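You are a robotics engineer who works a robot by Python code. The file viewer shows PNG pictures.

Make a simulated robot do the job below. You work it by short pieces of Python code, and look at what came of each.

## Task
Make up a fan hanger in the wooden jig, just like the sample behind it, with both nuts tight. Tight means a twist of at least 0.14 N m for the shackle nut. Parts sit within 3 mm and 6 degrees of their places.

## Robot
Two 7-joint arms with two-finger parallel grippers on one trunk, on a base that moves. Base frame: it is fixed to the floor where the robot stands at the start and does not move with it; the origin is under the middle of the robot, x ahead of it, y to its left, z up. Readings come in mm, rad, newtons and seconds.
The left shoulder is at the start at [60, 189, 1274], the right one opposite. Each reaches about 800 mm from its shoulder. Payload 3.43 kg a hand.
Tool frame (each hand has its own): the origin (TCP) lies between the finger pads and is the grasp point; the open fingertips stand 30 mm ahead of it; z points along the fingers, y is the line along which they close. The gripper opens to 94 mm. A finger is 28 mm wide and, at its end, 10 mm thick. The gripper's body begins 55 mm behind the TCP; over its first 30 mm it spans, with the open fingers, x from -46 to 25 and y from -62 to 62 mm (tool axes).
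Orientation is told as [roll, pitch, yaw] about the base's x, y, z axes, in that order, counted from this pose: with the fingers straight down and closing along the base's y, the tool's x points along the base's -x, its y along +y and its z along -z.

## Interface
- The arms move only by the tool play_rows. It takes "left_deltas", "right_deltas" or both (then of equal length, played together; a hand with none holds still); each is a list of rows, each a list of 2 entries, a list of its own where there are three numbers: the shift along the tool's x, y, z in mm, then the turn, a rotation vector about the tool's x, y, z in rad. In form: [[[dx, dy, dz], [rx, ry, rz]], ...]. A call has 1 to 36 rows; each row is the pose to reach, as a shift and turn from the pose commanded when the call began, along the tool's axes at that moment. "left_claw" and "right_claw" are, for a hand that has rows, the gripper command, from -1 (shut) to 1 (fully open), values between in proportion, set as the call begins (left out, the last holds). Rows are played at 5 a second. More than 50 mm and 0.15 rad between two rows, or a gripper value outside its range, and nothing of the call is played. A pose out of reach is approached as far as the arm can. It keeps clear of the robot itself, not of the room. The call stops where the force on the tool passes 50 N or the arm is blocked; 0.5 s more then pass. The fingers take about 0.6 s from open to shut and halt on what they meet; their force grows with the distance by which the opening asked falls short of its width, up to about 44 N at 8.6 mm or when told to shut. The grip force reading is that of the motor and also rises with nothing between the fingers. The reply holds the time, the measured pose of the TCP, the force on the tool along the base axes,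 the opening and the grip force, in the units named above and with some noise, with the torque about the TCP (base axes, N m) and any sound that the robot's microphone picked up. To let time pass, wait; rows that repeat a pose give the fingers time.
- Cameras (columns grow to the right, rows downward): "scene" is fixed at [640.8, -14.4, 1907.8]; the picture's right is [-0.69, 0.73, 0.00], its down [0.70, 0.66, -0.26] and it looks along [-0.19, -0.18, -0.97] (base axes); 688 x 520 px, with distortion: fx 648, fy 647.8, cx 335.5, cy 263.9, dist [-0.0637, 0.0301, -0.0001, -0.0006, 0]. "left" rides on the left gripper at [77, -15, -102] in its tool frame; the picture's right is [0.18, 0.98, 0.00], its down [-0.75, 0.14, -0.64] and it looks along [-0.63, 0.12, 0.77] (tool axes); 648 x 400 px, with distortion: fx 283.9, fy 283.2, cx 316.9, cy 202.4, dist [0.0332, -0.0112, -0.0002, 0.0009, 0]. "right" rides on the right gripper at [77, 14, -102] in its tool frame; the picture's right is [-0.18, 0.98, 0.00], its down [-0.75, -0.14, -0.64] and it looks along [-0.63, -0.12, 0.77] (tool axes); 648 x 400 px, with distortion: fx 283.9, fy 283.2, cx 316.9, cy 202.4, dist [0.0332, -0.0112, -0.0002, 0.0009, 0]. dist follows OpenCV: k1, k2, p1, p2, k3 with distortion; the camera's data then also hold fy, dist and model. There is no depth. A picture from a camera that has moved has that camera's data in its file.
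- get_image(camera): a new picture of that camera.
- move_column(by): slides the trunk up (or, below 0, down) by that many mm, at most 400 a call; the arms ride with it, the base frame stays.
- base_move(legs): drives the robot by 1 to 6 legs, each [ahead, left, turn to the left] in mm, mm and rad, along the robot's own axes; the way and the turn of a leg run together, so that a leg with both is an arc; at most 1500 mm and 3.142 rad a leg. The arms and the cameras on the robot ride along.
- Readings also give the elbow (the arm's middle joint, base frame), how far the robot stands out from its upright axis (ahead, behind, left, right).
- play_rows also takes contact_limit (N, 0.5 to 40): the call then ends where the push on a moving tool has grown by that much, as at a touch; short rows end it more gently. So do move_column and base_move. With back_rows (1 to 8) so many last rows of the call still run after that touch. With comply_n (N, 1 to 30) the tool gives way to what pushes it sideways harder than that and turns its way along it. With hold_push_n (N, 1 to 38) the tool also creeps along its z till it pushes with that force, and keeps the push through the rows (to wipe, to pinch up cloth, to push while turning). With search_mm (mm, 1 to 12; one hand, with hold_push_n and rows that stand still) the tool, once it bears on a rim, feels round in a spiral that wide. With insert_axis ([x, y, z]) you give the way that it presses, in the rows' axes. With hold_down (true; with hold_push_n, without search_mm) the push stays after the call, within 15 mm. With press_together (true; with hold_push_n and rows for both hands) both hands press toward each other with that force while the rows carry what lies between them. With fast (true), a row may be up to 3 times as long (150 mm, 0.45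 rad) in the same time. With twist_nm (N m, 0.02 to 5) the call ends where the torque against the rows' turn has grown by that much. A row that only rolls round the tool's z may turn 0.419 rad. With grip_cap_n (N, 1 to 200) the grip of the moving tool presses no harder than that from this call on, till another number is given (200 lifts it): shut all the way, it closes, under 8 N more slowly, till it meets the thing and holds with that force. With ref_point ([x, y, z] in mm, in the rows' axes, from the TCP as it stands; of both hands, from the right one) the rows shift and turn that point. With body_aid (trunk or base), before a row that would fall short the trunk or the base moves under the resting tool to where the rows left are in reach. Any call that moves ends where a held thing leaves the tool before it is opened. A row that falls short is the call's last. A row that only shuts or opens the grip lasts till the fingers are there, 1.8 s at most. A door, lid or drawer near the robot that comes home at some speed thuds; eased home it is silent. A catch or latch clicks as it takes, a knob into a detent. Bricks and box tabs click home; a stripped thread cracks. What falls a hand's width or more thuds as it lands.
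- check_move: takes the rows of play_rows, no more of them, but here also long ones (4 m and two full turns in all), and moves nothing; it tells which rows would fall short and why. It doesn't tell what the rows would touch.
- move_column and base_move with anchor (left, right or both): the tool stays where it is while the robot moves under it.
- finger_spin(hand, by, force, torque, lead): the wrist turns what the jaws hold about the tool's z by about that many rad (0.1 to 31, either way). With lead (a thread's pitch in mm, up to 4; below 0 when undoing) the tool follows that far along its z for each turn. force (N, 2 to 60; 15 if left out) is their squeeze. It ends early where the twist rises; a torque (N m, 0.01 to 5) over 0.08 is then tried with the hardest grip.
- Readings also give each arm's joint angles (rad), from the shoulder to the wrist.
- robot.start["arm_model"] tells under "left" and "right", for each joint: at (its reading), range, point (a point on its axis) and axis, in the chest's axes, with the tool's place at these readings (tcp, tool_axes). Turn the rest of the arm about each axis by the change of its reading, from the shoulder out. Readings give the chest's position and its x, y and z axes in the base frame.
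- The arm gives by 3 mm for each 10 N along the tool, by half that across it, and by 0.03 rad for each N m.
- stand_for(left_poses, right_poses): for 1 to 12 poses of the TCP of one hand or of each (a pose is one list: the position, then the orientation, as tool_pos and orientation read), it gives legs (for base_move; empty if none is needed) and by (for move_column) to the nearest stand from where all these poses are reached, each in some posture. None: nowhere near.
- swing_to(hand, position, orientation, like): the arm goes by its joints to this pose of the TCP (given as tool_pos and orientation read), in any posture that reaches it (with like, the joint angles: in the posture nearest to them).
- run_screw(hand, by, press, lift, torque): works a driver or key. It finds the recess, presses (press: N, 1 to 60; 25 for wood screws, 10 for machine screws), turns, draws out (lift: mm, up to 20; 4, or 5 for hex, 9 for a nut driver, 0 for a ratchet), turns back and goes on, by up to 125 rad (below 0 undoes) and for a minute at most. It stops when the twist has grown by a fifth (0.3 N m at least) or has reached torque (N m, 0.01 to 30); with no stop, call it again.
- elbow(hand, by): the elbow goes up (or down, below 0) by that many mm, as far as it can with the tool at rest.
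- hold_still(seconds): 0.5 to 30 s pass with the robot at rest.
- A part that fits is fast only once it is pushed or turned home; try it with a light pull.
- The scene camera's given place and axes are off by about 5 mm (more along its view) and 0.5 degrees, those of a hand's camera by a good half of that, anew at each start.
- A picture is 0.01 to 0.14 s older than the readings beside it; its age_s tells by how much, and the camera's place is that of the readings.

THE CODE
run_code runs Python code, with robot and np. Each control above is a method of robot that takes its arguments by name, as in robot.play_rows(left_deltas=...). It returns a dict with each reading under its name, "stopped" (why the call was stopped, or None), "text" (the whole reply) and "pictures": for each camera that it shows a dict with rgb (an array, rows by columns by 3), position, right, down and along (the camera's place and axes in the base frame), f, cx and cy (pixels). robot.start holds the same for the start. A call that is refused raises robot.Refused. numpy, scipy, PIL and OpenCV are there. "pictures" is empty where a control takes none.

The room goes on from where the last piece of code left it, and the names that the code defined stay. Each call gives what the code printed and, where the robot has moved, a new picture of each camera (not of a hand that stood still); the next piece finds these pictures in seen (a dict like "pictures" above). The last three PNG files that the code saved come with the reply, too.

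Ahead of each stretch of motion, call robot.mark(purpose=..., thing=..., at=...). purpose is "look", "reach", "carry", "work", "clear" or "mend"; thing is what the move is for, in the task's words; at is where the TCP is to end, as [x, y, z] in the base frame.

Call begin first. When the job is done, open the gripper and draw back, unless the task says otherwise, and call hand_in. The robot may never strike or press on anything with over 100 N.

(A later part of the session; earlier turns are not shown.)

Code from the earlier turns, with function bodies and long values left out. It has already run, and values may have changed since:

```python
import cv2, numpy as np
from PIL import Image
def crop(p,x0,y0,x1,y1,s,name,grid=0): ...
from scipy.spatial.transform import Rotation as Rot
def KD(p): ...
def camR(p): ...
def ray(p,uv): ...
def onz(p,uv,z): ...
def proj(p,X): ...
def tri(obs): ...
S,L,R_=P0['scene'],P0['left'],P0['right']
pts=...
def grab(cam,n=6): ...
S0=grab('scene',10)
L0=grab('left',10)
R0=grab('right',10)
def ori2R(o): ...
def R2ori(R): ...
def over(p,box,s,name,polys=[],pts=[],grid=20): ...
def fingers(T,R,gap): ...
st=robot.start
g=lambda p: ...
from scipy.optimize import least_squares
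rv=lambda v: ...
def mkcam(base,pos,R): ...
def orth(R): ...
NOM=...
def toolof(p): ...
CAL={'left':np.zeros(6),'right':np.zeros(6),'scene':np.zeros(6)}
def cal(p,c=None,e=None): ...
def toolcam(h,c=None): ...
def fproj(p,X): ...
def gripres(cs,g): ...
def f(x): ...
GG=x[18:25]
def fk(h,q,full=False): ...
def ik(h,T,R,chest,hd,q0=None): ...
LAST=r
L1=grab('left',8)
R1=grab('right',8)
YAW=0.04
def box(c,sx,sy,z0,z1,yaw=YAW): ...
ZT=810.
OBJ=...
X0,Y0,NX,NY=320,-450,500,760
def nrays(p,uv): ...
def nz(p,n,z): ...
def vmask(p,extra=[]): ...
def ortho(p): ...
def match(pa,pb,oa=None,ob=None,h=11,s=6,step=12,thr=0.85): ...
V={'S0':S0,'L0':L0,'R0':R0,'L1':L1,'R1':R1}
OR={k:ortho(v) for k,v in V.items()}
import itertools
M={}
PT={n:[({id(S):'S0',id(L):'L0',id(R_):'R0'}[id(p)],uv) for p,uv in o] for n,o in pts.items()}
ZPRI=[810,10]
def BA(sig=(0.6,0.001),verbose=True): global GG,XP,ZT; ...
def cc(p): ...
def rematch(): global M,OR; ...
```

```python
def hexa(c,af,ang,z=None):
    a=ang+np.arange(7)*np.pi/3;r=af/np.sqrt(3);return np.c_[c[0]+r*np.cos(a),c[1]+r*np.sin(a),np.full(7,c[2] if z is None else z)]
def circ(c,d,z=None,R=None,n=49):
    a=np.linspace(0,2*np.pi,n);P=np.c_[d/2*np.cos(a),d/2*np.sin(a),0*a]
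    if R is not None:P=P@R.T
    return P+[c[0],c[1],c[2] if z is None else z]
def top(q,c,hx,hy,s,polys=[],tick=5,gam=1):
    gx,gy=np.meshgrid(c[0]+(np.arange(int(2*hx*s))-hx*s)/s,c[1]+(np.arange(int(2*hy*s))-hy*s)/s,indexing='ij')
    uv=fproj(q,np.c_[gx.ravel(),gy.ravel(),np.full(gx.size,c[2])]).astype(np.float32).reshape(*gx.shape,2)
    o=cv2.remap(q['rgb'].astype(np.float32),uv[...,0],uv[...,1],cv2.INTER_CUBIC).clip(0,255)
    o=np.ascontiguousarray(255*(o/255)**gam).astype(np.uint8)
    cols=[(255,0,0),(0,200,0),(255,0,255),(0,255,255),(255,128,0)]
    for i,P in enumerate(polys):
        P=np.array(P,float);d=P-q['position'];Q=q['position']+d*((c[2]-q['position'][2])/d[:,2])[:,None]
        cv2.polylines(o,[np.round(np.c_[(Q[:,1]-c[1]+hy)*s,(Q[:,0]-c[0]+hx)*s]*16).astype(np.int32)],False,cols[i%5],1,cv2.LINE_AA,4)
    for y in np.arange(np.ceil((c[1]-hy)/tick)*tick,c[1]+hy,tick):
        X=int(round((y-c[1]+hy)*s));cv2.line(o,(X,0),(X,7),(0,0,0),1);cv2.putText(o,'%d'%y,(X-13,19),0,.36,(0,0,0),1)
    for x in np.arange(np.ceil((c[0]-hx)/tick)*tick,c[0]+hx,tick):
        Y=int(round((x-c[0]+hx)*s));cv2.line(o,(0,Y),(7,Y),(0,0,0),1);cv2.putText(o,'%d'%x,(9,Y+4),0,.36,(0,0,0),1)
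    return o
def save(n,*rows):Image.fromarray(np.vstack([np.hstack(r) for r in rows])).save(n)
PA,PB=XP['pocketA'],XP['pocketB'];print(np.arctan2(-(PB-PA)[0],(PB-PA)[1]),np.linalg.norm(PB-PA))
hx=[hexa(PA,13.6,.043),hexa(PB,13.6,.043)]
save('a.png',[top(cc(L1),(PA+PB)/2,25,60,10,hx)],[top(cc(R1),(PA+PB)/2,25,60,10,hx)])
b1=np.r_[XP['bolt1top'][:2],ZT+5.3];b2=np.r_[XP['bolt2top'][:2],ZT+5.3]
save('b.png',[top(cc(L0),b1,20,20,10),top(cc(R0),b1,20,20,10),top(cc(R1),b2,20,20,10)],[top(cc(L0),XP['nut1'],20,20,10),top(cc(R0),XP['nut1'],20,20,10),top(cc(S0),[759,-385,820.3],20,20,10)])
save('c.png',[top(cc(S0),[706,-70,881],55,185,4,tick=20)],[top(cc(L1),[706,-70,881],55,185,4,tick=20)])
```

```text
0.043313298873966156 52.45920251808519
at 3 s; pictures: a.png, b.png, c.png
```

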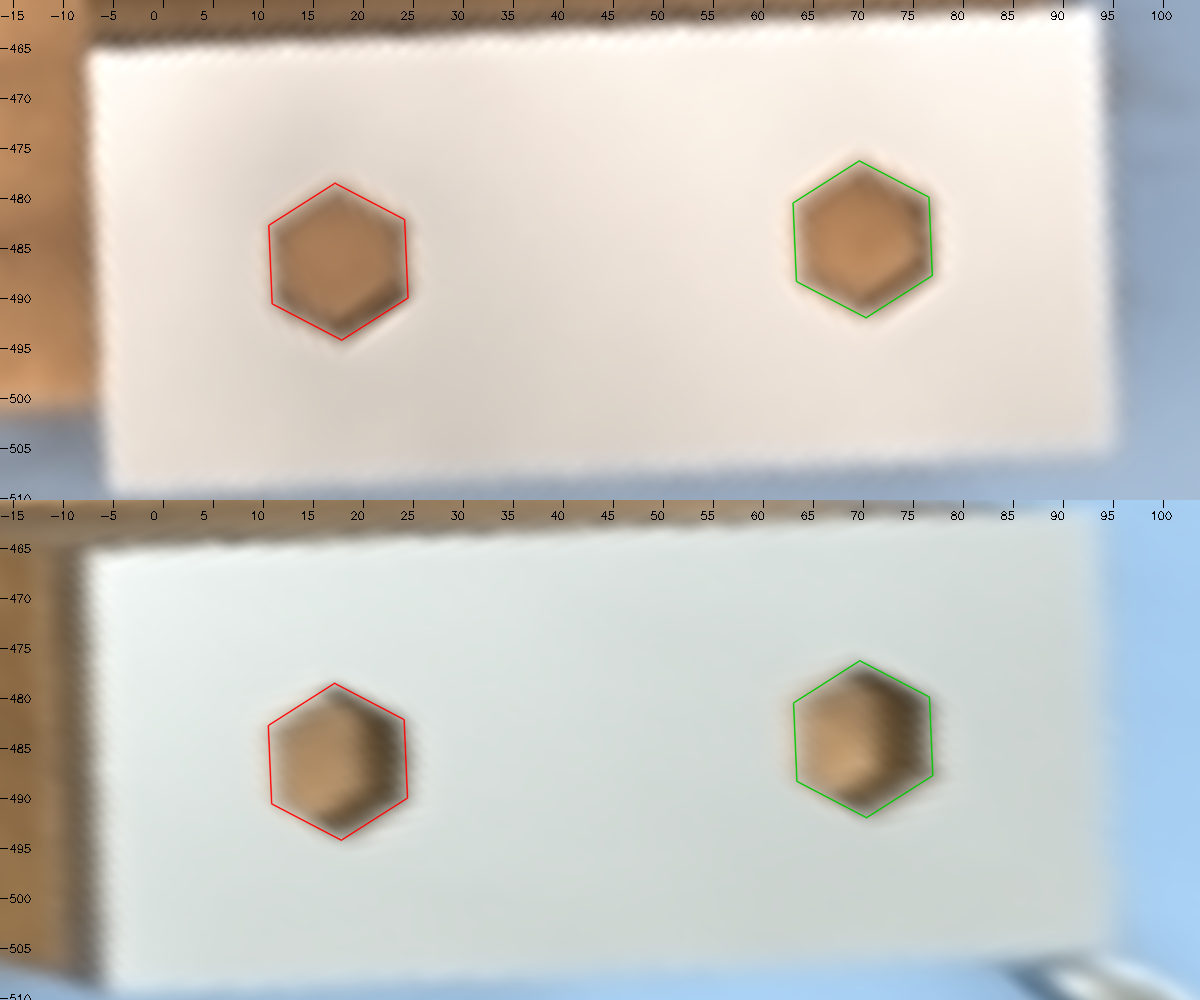

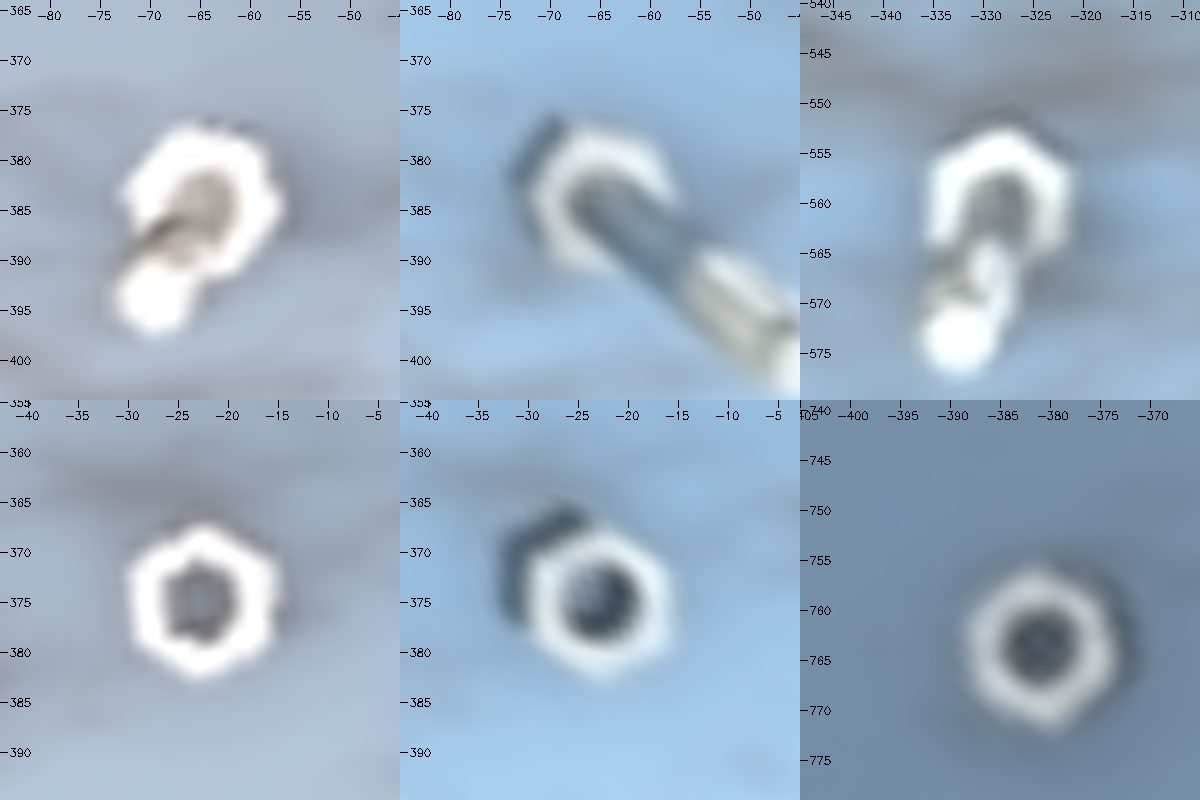

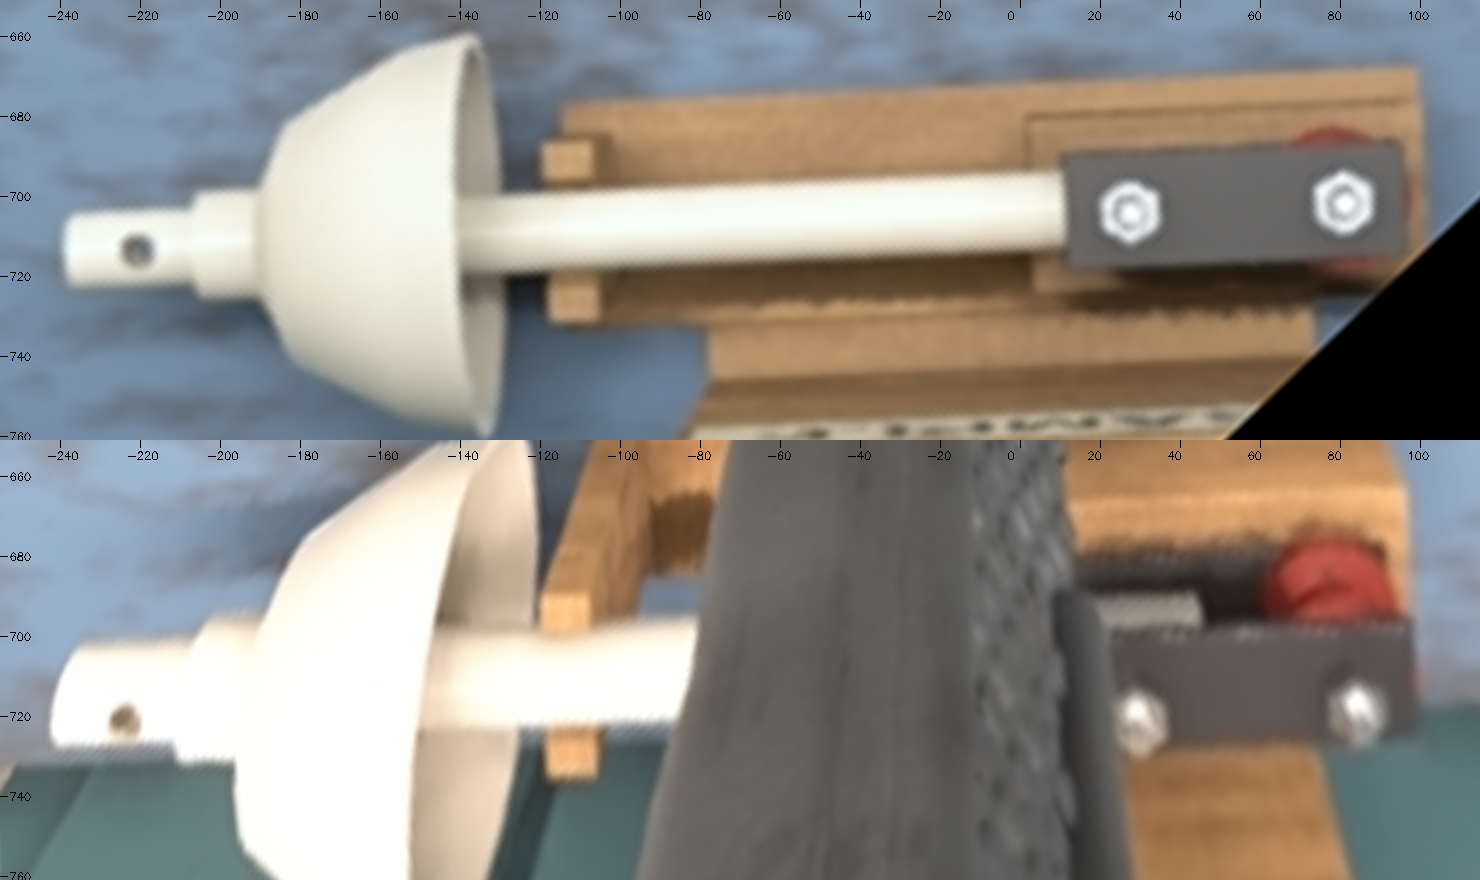

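```python
from scipy.spatial.transform import Slerp
from scipy.ndimage import gaussian_filter1d
def vtool(p):
    T,R=toolof(p);e=p.get('e',np.zeros(6));dR=rv(e[3:]);c=cal(p)['position']
    return c+e[:3]+dR@(T-c),dR@R
CMD={'left':vtool(L1),'right':vtool(R1)}
def Y(yaw):return ori2R([0,0,yaw])
def dense(start,wps,blend):
    P=[start]+[(np.array(T,float),R) for T,R in wps];R0=start[1]
    Z=np.array([np.r_[T,Rot.from_matrix(R0.T@R).as_rotvec()*300] for T,R in P])
    seg=np.maximum(np.linalg.norm(np.diff(Z[:,:3],axis=0),axis=1),np.linalg.norm(np.diff(Z[:,3:],axis=0),axis=1))
    s=np.r_[0,np.cumsum(seg+1e-6)];n=max(int(s[-1]*2),20);u=np.linspace(0,s[-1],n)
    D=np.stack([np.interp(u,s,Z[:,i]) for i in range(6)],1)
    if len(wps)>1 and blend>0:
        Dp=np.vstack([2*D[0]-D[:0:-1],D,2*D[-1]-D[-2::-1]]);D=gaussian_filter1d(Dp,blend/(u[1]),axis=0)[n-1:2*n-1]
    seg=np.maximum(np.linalg.norm(np.diff(D[:,:3],axis=0),axis=1),np.linalg.norm(np.diff(D[:,3:],axis=0),axis=1))
    return D,np.r_[0,np.cumsum(seg+1e-9)]
def prof(n):
    v=np.minimum(1,np.minimum(np.arange(n)+1,n-np.arange(n))/2.5);return np.cumsum(v)/v.sum()
def plan(left=None,right=None,step=38,blend=8,n=None):
    W={h:dense(CMD[h],w,blend) for h,w in(('left',left),('right',right)) if w is not None}
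    Lm=max(s[-1] for D,s in W.values())
    if n is None:
        n=1
        while np.diff(np.r_[0,prof(n)]).max()*Lm>step:n+=1
    kw={}
    for h,(D,s) in W.items():
        Q=np.stack([np.interp(prof(n)*s[-1],s,D[:,i]) for i in range(6)],1);T0,R0=CMD[h]
        kw[h+'_deltas']=[[np.round(R0.T@(q[:3]-T0),3).tolist(),np.round(q[3:]/300,5).tolist()] for q in Q]
    return kw
def brief(r,hs=('left','right')):
    print('t',r['time_s'],'stopped:',r['stopped'])
    for h in hs:print(h,r[h+'_tool_pos'],r[h+'_orientation'],'F',r[h+'_ft_force'],'M',r[h+'_ft_torque'],'gap',r[h+'_finger_gap'],'grip',r[h+'_grip_force'],'q',r[h+'_joint angles'])
    for l in r['text'].split('\n'):
        if not l.startswith(('left_','right_','time_s','robot x','stands','chest')):print(l)
        elif 'mean' in l:print(l)
def go(left=None,right=None,lg=None,rg=None,step=38,blend=8,n=None,check=False,**k):
    global LAST
    kw=plan(left,right,step,blend,n)
    if check:print(len(list(kw.values())[0]),robot.check_move(**kw)['text']);return
    if lg is not None:kw['left_claw']=float(np.clip(lg/47-1,-1,1))
    if rg is not None:kw['right_claw']=float(np.clip(rg/47-1,-1,1))
    r=LAST=robot.play_rows(**kw,**k);hs=[]
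    for h,w in(('left',left),('right',right)):
        if w is not None:
            hs.append(h)
            CMD[h]=(np.array(w[-1][0],float),w[-1][1]) if not r['stopped'] else (np.array(r[h+'_tool_pos']),ori2R(r[h+'_orientation']))
    brief(r,hs);return r
wl=[([410,-25,960],Y(.45)),([384,-65,900],Y(.45))];wr=[([559.7,-328.3,900],Y(.45))]
go(wl,wr,blend=20,check=True)
go([([384,-65,862],Y(.45))],check=True)
```

```text
9 every row is in reach
10 every row is in reach
at 3 s; pictures: scene
```

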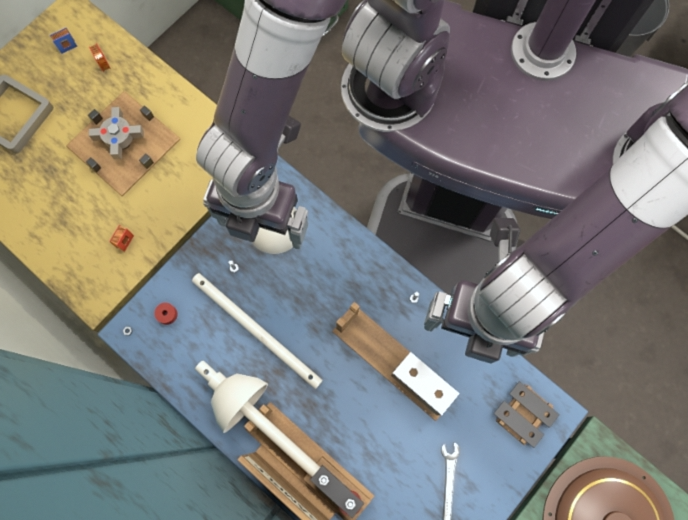

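```python
robot.mark(purpose='reach',thing='the two bolts',at=[384,-65,900])
go(wl,wr,lg=32,rg=32,blend=20)
L2=grab('left',6);R2=grab('right',6)
def addview(k,p,s=6):
    p['objs']=dict(OBJ);o=ortho(p);n=0
    for a in list(V):
        m=match(V[a],p,OR[a],o,s=s,step=8 if p['position'][2]<1100 else 12)
        if m:M[a,k]=m;n+=len(m[0])
    V[k]=p;OR[k]=o;print(k,'matches',n)
addview('L2',L2);addview('R2',R2);BA(verbose=False)
def rep(p):
    for nm,(T,R) in(('cam',toolof(p)),('vis',vtool(p)),('cmd',CMD[p['cam']])):print(p['cam'],nm,T,R2ori(R)*1000)
rep(L2);rep(R2)
```

```text
t 6.3 stopped: None
left [383.6, -68.8, 900.0] [0.004, 0.001, 0.45] F [-0.4, 0.2, -0.3] M [0.01, 0.05, -0.01] gap 31.9 grip 0.0 q [-0.894, 0.749, 0.438, 1.887, 0.0, 0.07, 0.894]
right [557.1, -328.8, 901.8] [0.003, 0.004, 0.451] F [-0.8, 0.3, -0.4] M [0.01, 0.01, 0.07] gap 31.9 grip 0.0 q [0.641, 0.648, 0.588, 1.861, 0.003, 0.051, -0.644]
left joints allow a turn about the tool's z of: [6.283, -4.887]
right joints allow a turn about the tool's z of: [6.283, -5.236]
trunk travel left (down, up): [-801.0, 189.0]
L2 matches 215
R2 matches 380
cost 216.3025131009528 3055 ZT 816.9334202962168 1.0070834936000006
[[  0.24   0.89   1.69  -3.63   3.    -1.54   0.14   0.31   0.88   0.7    0.84   0.73]
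 [ -2.71  -0.6   -5.88  -1.81  -1.39  -6.57   0.13   0.31   0.91   0.67   0.78   0.75]
 [  3.27  -1.83  -2.89 -10.14   2.63  -2.25   1.19   1.26   1.25   1.     1.03   0.88]]
[ 13.83  47.49  30.04  23.57 -63.03  21.63  39.39]
L0 [-0.35 -0.35  0.23 -0.57  0.05  0.69]
R0 [-0.42  1.39  0.55 -0.23 -0.97  1.1 ]
L1 [-0.26 -0.69 -0.39 -0.61  0.93 -0.25]
R1 [ 0.    1.12  1.13  0.74 -0.06 -1.67]
L2 [ 0.67 -1.61 -1.21 -0.   -0.39 -0.96]
R2 [ 0.44  0.12 -0.34  0.92  0.9   0.86]
left cam [383.06 -66.14 900.36] [  2.71   2.38 451.09]
left vis [383.81 -67.81 899.17] [  2.54   2.03 450.13]
left cmd [384. -65. 900.] [  0.   0. 450.]
right cam [ 557.32 -328.11  900.45] [  1.96   2.88 450.28]
right vis [ 557.64 -327.83  900.06] [  3.19   3.29 451.14]
right cmd [ 559.7 -328.3  900. ] [  0.   0. 450.]
at 6 s; pictures: scene, right, left
```

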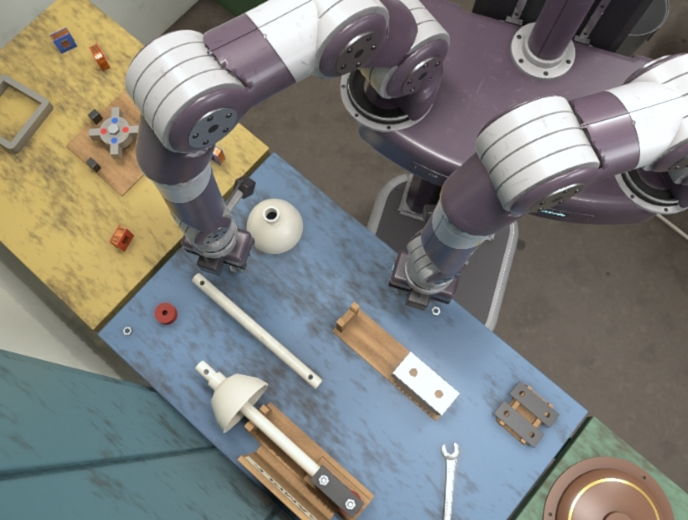

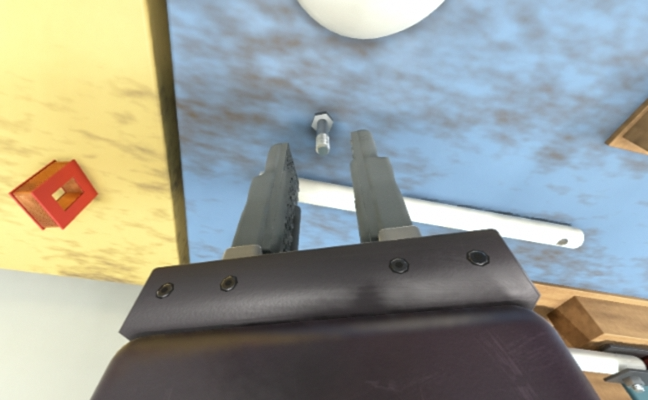

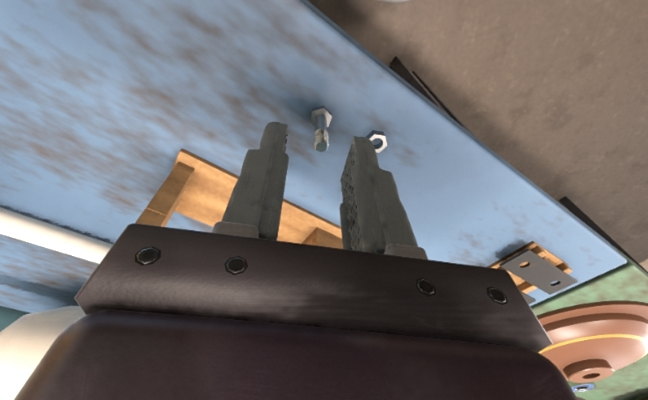

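```python
crop(L2,255,95,395,195,10,'a.png',10);crop(R2,260,100,380,200,10,'b.png',10)
for n in XP:print(n,XP[n])
for h in('left','right'):
    w,hy,z=GG[:3];hy-=31;print(fproj(toolcam(h),np.array([[w,-hy,z],[-w,-hy,z],[w,hy,z],[-w,hy,z]])))
print(seen['left']['position'],L2['position'])
```

```text
pocketA [484.84  16.94 871.03]
pocketB [482.59  69.12 871.15]
nut1 [373.83 -23.14 823.38]
bolt1top [382.92 -65.09 858.37]
bolt2top [ 557.82 -327.27  859.34]
rodhole_far [ 615.05 -344.09  834.95]
rodhole_near [601.94 -99.95 834.98]
shackle [ 694.52 -352.79  835.35]
canopy [ 455.29 -330.87  884.88]
c1 [463.69  -8.09 870.05]
c2 [459.42  92.37 870.37]
c3 [504.08  94.76 869.12]
c4 [507.99  -6.07 870.53]
p1h1 [381.72 172.05 832.14]
p1h2 [379.33 224.18 831.36]
p2h1 [423.64 174.01 831.59]
p2h2 [421.61 226.22 830.85]
sampA [700.19  26.4  903.86]
sampB [697.83  78.2  904.14]
samphole [ 710.3  -218.41  892.94]
[[287.71 123.72]
 [281.65 170.33]
 [353.02 135.21]
 [339.87 179.38]]
[[287.41 141.69]
 [298.89 183.27]
 [349.57 131.45]
 [354.63 175.16]]
[ 320.2 -112.9 1002.3] [ 320.2 -112.9 1002.3]
at 6 s; pictures: a.png, b.png
```

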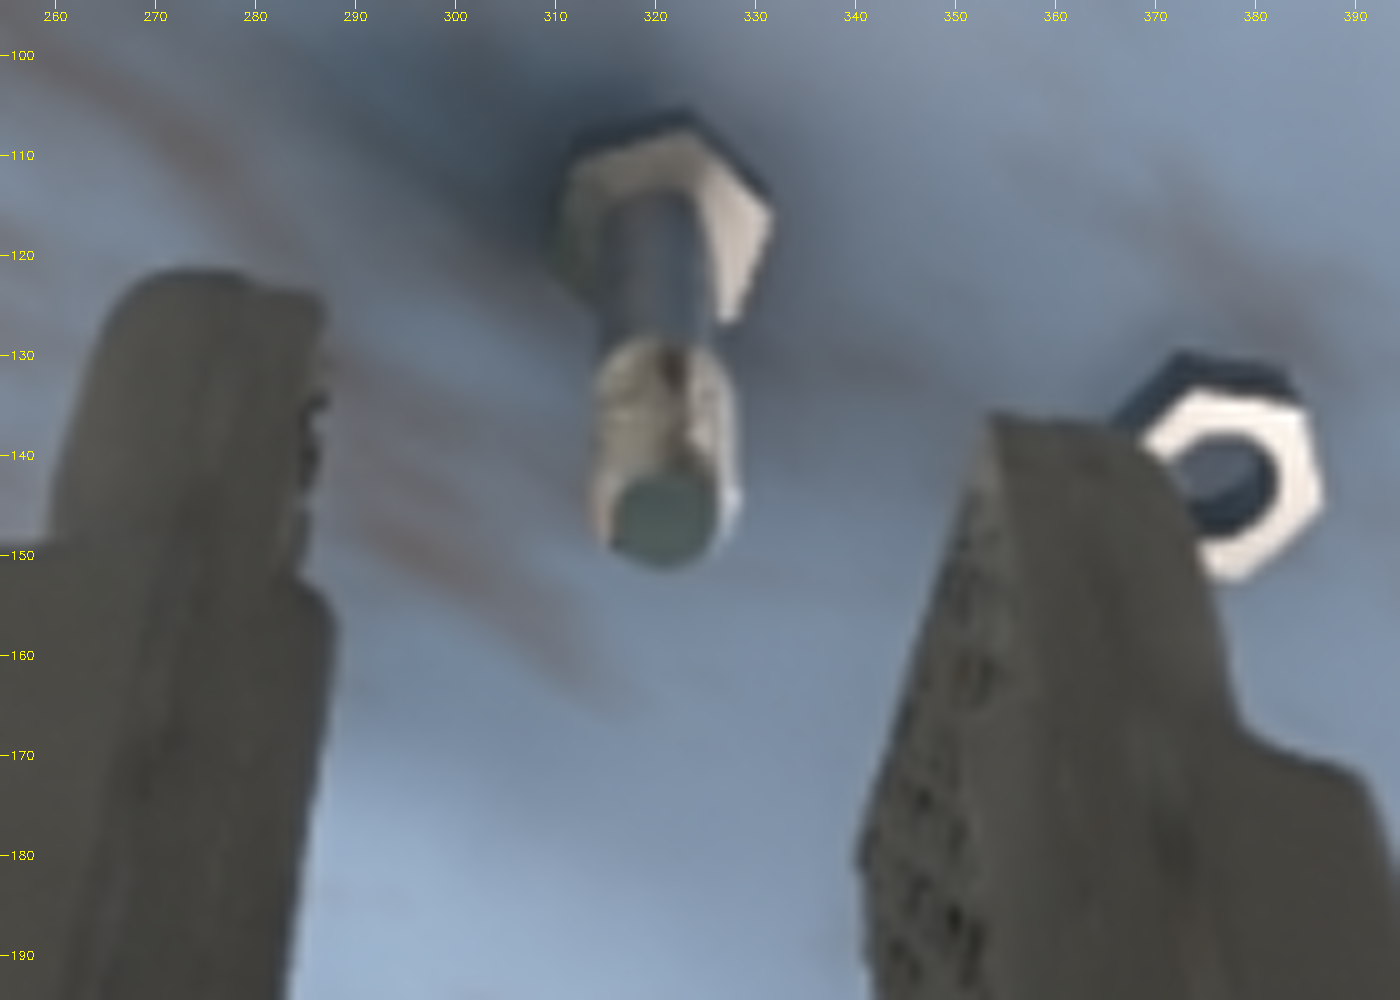

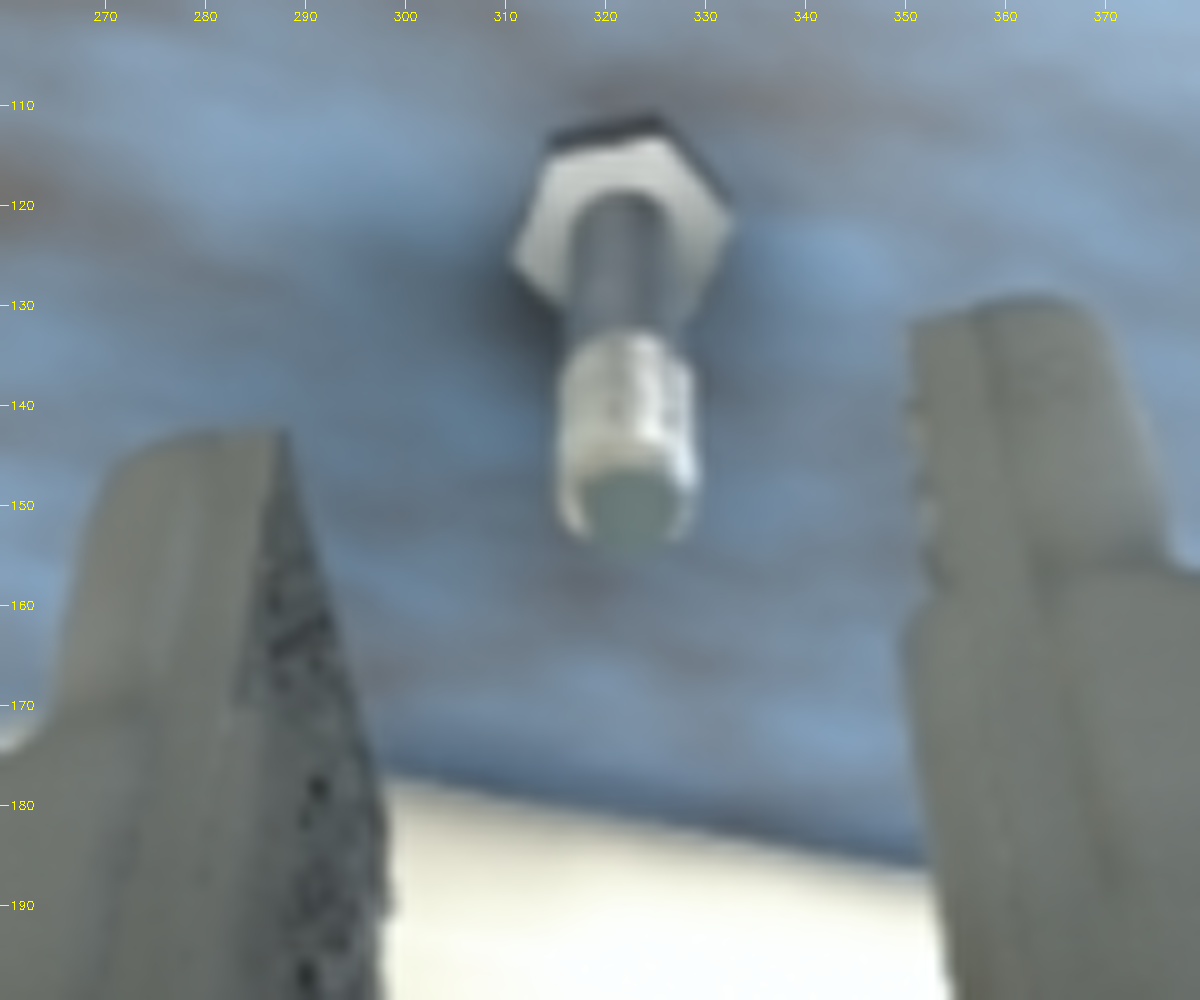

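```python
TIP2={'left':[((1,-1),32,(287.2,123.8)),((1,1),32,(353.2,135.5)),((-1,1),32,(340.0,179.8))],'right':[((1,-1),32,(288.0,142.2)),((1,1),32,(350.3,131.6))]}
_g0=gripres
def gripres(cs,g):
    w,hy,z=g[:3];out=[_g0(cs,g)]
    for h in TIP2:
        P=np.array([[a*w,b*(hy-47+gp/2),z] for (a,b),gp,uv in TIP2[h]]);out.append((fproj(toolcam(h,cs[h]),P)-[t[2] for t in TIP2[h]]).ravel()/.5)
    return np.concatenate(out)
def fuse(p,reads):
    # average the camera's given place with the TCP readings of the same rest pose
    T,R=toolof(p);Ts=[T]+[np.array(a) for a,b in reads];Rs=[R]+[ori2R(b) for a,b in reads]
    T=np.mean(Ts,0);R=orth(np.mean(Rs,0));t,Rm=NOM[p['cam']];p.update(mkcam(p,T+R@t,R@Rm))
rd=lambda r,h:(r[h+'_tool_pos'],r[h+'_orientation'])
fuse(L0,[rd(st,'left')]);fuse(R0,[rd(st,'right')]);fuse(L1,[([434.0,28.8,1146.6],[.002,.001,.45])]);fuse(R1,[([510.8,-265.5,1107.4],[.001,.002,.451])]);fuse(L2,[rd(LAST,'left')]);fuse(R2,[rd(LAST,'right')])
PT['bolt1top'].append(('L2',(321,146.5)));PT['bolt2top'].append(('R2',(322.6,150.4)));PT['nut1'].append(('L2',(376.8,143.1)))
BA()
rep(L2);rep(R2)
def hexfit(P):
    P=np.array(P)[:,:2];c0=P.mean(0)
    def f(x):
        d=P-x[:2];a=np.arctan2(d[:,1],d[:,0]);k=np.round((a-x[2])/(np.pi/3));a=x[2]+k*np.pi/3
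        return np.r_[(d-x[3]/np.sqrt(3)*np.c_[np.cos(a),np.sin(a)]).ravel(),(x[3]-13)*.3]
    s=min((least_squares(f,[*c0,a,13]) for a in(0,.35,.7)),key=lambda s:s.cost);x=s.x;x[2]=(x[2]+np.pi/6)%(np.pi/3)-np.pi/6
    print('hex',x[:2],'ang %.3f af %.2f res %.2f'%(x[2],x[3],np.abs(s.fun).max()));return x
h1=hexfit([onz(cc(L2),uv,ZT+5.3) for uv in[(322.8,107.5),(332,115.6),(328.6,126.6),(312.3,110.7),(309.6,120.7)]])
h2=hexfit([onz(cc(R2),uv,ZT+5.3) for uv in[(325.6,113),(333,121.5),(329,131.3),(314.6,115.3),(310.4,125.6)]])
save('a.png',[top(cc(p),[*h[:2],ZT+5.3],16,16,18,[hexa(h,h[3],h[2],ZT+5.3),hexa(h,h[3],h[2],ZT),circ(h,6,XP[k][2])],gam=.7) for p,h,k in((L2,h1,'bolt1top'),(R2,h2,'bolt2top'))])
```

```text
cost 204.7835449394818 3074 ZT 817.7466087273508 0.8410830679053347
[[ 0.36  0.82  1.53 -3.9   2.68 -1.55  0.13  0.29  0.66  0.69  0.82  0.72]
 [-2.78 -0.69 -5.99 -2.23 -1.63 -6.53  0.11  0.29  0.68  0.66  0.76  0.74]
 [ 3.91 -2.26 -1.47 -9.86  2.1  -2.08  1.18  1.2   1.19  1.    1.03  0.87]]
[ 13.83  47.56  30.04  23.98 -63.31  21.52  39.2 ]
L0 [-0.48 -0.37  0.15  0.63  0.5   0.09]
R0 [ 0.14  0.98  0.24  0.21 -1.23  0.57]
L1 [ 0.07 -0.42  0.33 -0.75  0.06 -0.15]
R1 [-0.11  0.2   0.5   0.26 -0.2  -1.15]
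L2 [ 0.36 -0.9  -0.69 -0.2  -0.29 -0.28]
R2 [ 0.11  0.47 -0.58  0.78  0.99  0.7 ]
pocketA [484.31  16.19 871.77]
pocketB [482.07  68.26 871.89]
nut1 [373.28 -23.67 824.33]
bolt1top [382.61 -65.43 859.91]
bolt2top [ 557.31 -327.56  859.98]
rodhole_far [ 614.27 -344.24  835.77]
rodhole_near [ 601.18 -100.51  835.77]
shackle [ 693.59 -352.91  836.2 ]
canopy [ 454.78 -330.99  885.6 ]
c1 [463.2   -8.79 870.81]
c2 [458.95  91.46 871.12]
c3 [503.53  93.85 869.81]
c4 [507.42  -6.78 871.27]
p1h1 [381.41 170.99 832.88]
p1h2 [379.03 223.01 832.12]
p2h1 [423.25 172.94 832.34]
p2h2 [421.23 225.04 831.61]
sampA [699.25  25.62 904.51]
sampB [696.89  77.32 904.78]
samphole [ 709.35 -218.75  893.61]
left cam [383.33 -67.47 900.18] [  3.35   1.69 450.55]
left vis [383.73 -68.4  899.5 ] [  3.05   1.52 450.27]
left cmd [384. -65. 900.] [  0.   0. 450.]
right cam [ 557.21 -328.46  901.12] [  2.48   3.44 450.64]
right vis [ 557.2  -327.85  900.49] [  3.61   3.99 451.34]
right cmd [ 559.7 -328.3  900. ] [  0.   0. 450.]
hex [382.45 -65.21] ang 0.375 af 13.05 res 0.45
hex [ 557.47 -327.69] ang -0.061 af 13.36 res 0.20
at 6 s; pictures: a.png
```

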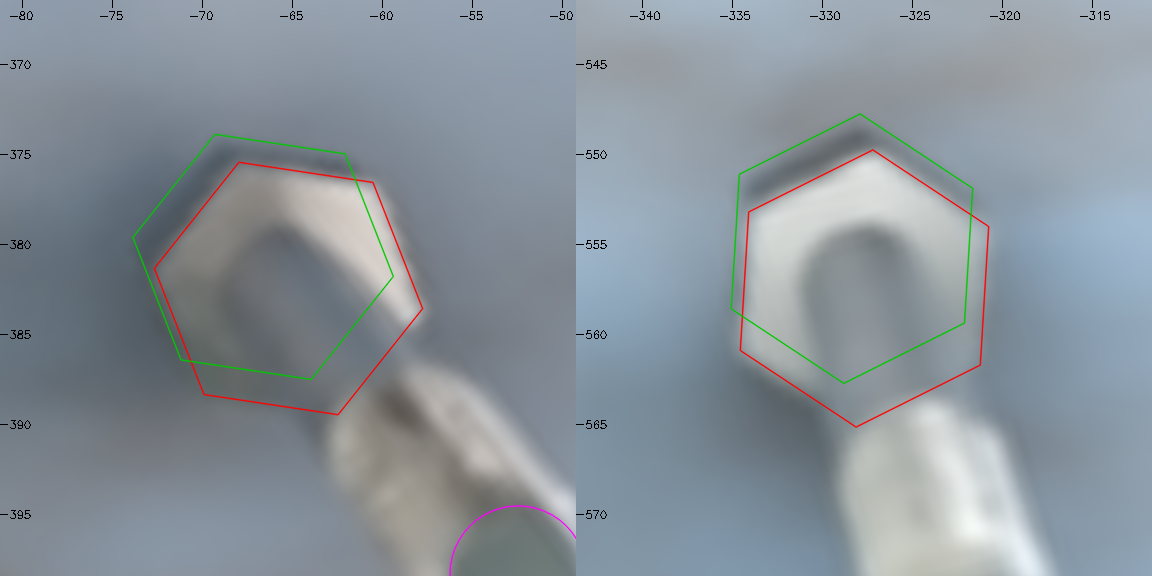

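```python
def sync(p):
    T,R=vtool(p);CMD[p['cam']]=(T,orth(R+CMD[p['cam']][1]))
def grip(lg=None,rg=None,**k):
    global LAST
    kw={}
    for h,g in(('left',lg),('right',rg)):
        if g is not None:kw[h+'_deltas']=[[[0,0,0],[0,0,0]]];kw[h+'_claw']=float(np.clip(g/47-1,-1,1))
    r=LAST=robot.play_rows(**kw,**k);brief(r,[h for h in('left','right') if h+'_claw' in kw]);return r
sync(L2);sync(R2)
robot.mark(purpose='reach',thing='the two bolts',at=[382.5,-65.3,870])
go([([382.5,-65.3,870],Y(.45))],[([557.4,-327.6,870],Y(.45))],step=18)
r=grip(0,0,grip_cap_n=20)
del OBJ['bolt1']
PA,PB=XP['pocketA'],XP['pocketB']
if 4<r['left_finger_gap']<9:
    yl=.45-.375+.043
    robot.mark(purpose='carry',thing='bolt for the shackle, to the jig',at=[PB[0],PB[1],932])
    go([([384,-63,915],Y(.45)),([440,15,948],Y(.25)),([PB[0],PB[1],945],Y(yl)),([PB[0],PB[1],932],Y(yl))],step=32)
```

```text
t 7.2 stopped: None
left [382.3, -63.6, 871.7] [0.004, 0.001, 0.45] F [0.0, 0.7, 0.8] M [0.02, 0.0, 0.01] gap 31.9 grip 0.1 q [-0.887, 0.805, 0.508, 1.806, -0.007, 0.024, 0.894]
right [557.8, -326.8, 871.2] [0.002, 0.006, 0.451] F [-0.3, -0.6, 0.2] M [-0.03, 0.01, 0.0] gap 31.9 grip 0.0 q [0.634, 0.805, 0.494, 1.868, 0.002, -0.021, -0.635]
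left joints allow a turn about the tool's z of: [6.283, -4.887]
right joints allow a turn about the tool's z of: [6.283, -5.236]
trunk travel left (down, up): [-801.0, 189.0]
t 8.8 stopped: None
left [382.1, -63.2, 871.6] [0.004, 0.002, 0.45] F [0.3, -1.0, 0.6] M [0.0, -0.01, -0.01] gap 6.3 grip 33.0 q [-0.885, 0.805, 0.508, 1.806, 0.007, 0.026, 0.878]
right [557.5, -327.0, 869.4] [0.0, 0.004, 0.449] F [0.3, -0.2, -0.4] M [0.0, -0.01, 0.0] gap 6.6 grip 31.0 q [0.634, 0.806, 0.492, 1.868, 0.04, -0.024, -0.674]
left_mean force: [-0.16, 0.04, -0.12]
right_mean force: [0.06, -0.1, 0.21]
left joints allow a turn about the tool's z of: [6.283, -4.887]
right joints allow a turn about the tool's z of: [6.283, -5.236]
trunk travel left (down, up): [-802.0, 188.0]
t 11.0 stopped: None
left [481.5, 69.2, 931.5] [-0.002, 0.005, 0.122] F [-0.7, 0.5, -0.1] M [0.02, -0.01, -0.01] gap 6.3 grip 33.4 q [-0.452, 0.756, 0.365, 1.695, 0.002, 0.33, 0.122]
left joints allow a turn about the tool's z of: [3.142, -2.793]
trunk travel left (down, up): [-802.0, 188.0]
at 11 s; pictures: scene, right, left
```

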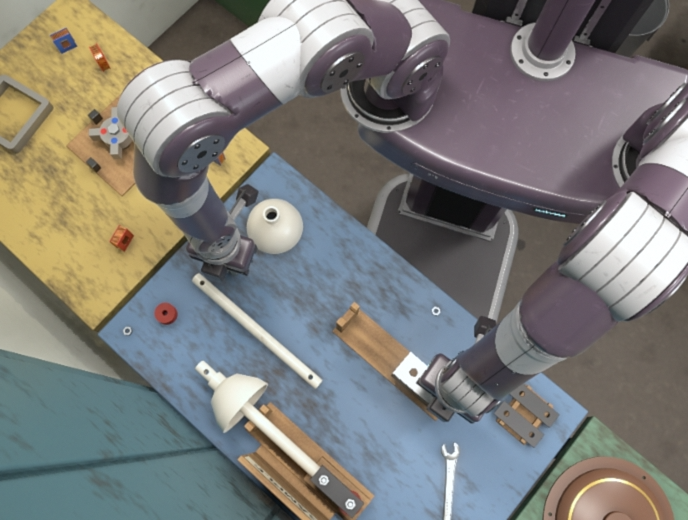

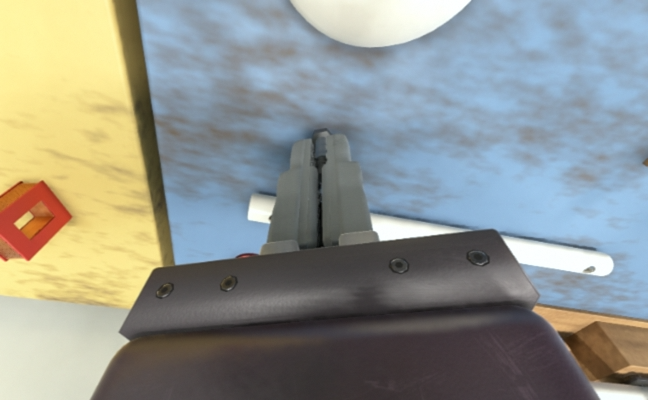

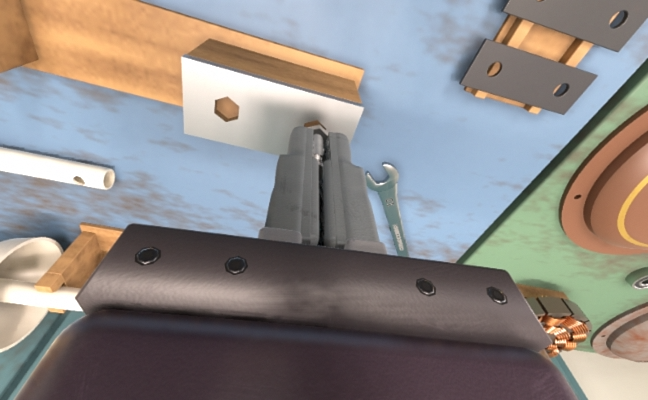

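```python
L3=grab('left',6);R3=grab('right',6);S3=grab('scene',3)
fuse(L3,[rd(LAST,'left')]);fuse(R3,[rd(LAST,'right'),rd(r,'right')])
crop(L3,170,40,380,175,7,'a.png',10);
save('b.png',[crop(L3,295,110,345,170,14,'b.png',10),crop(255*(R3['rgb']/255)**.7,295,115,345,175,14,'b.png',10)])
crop(L3,450,0,648,125,7,'c.png',10)
```

```text
at 11 s; pictures: a.png, b.png, c.png
```

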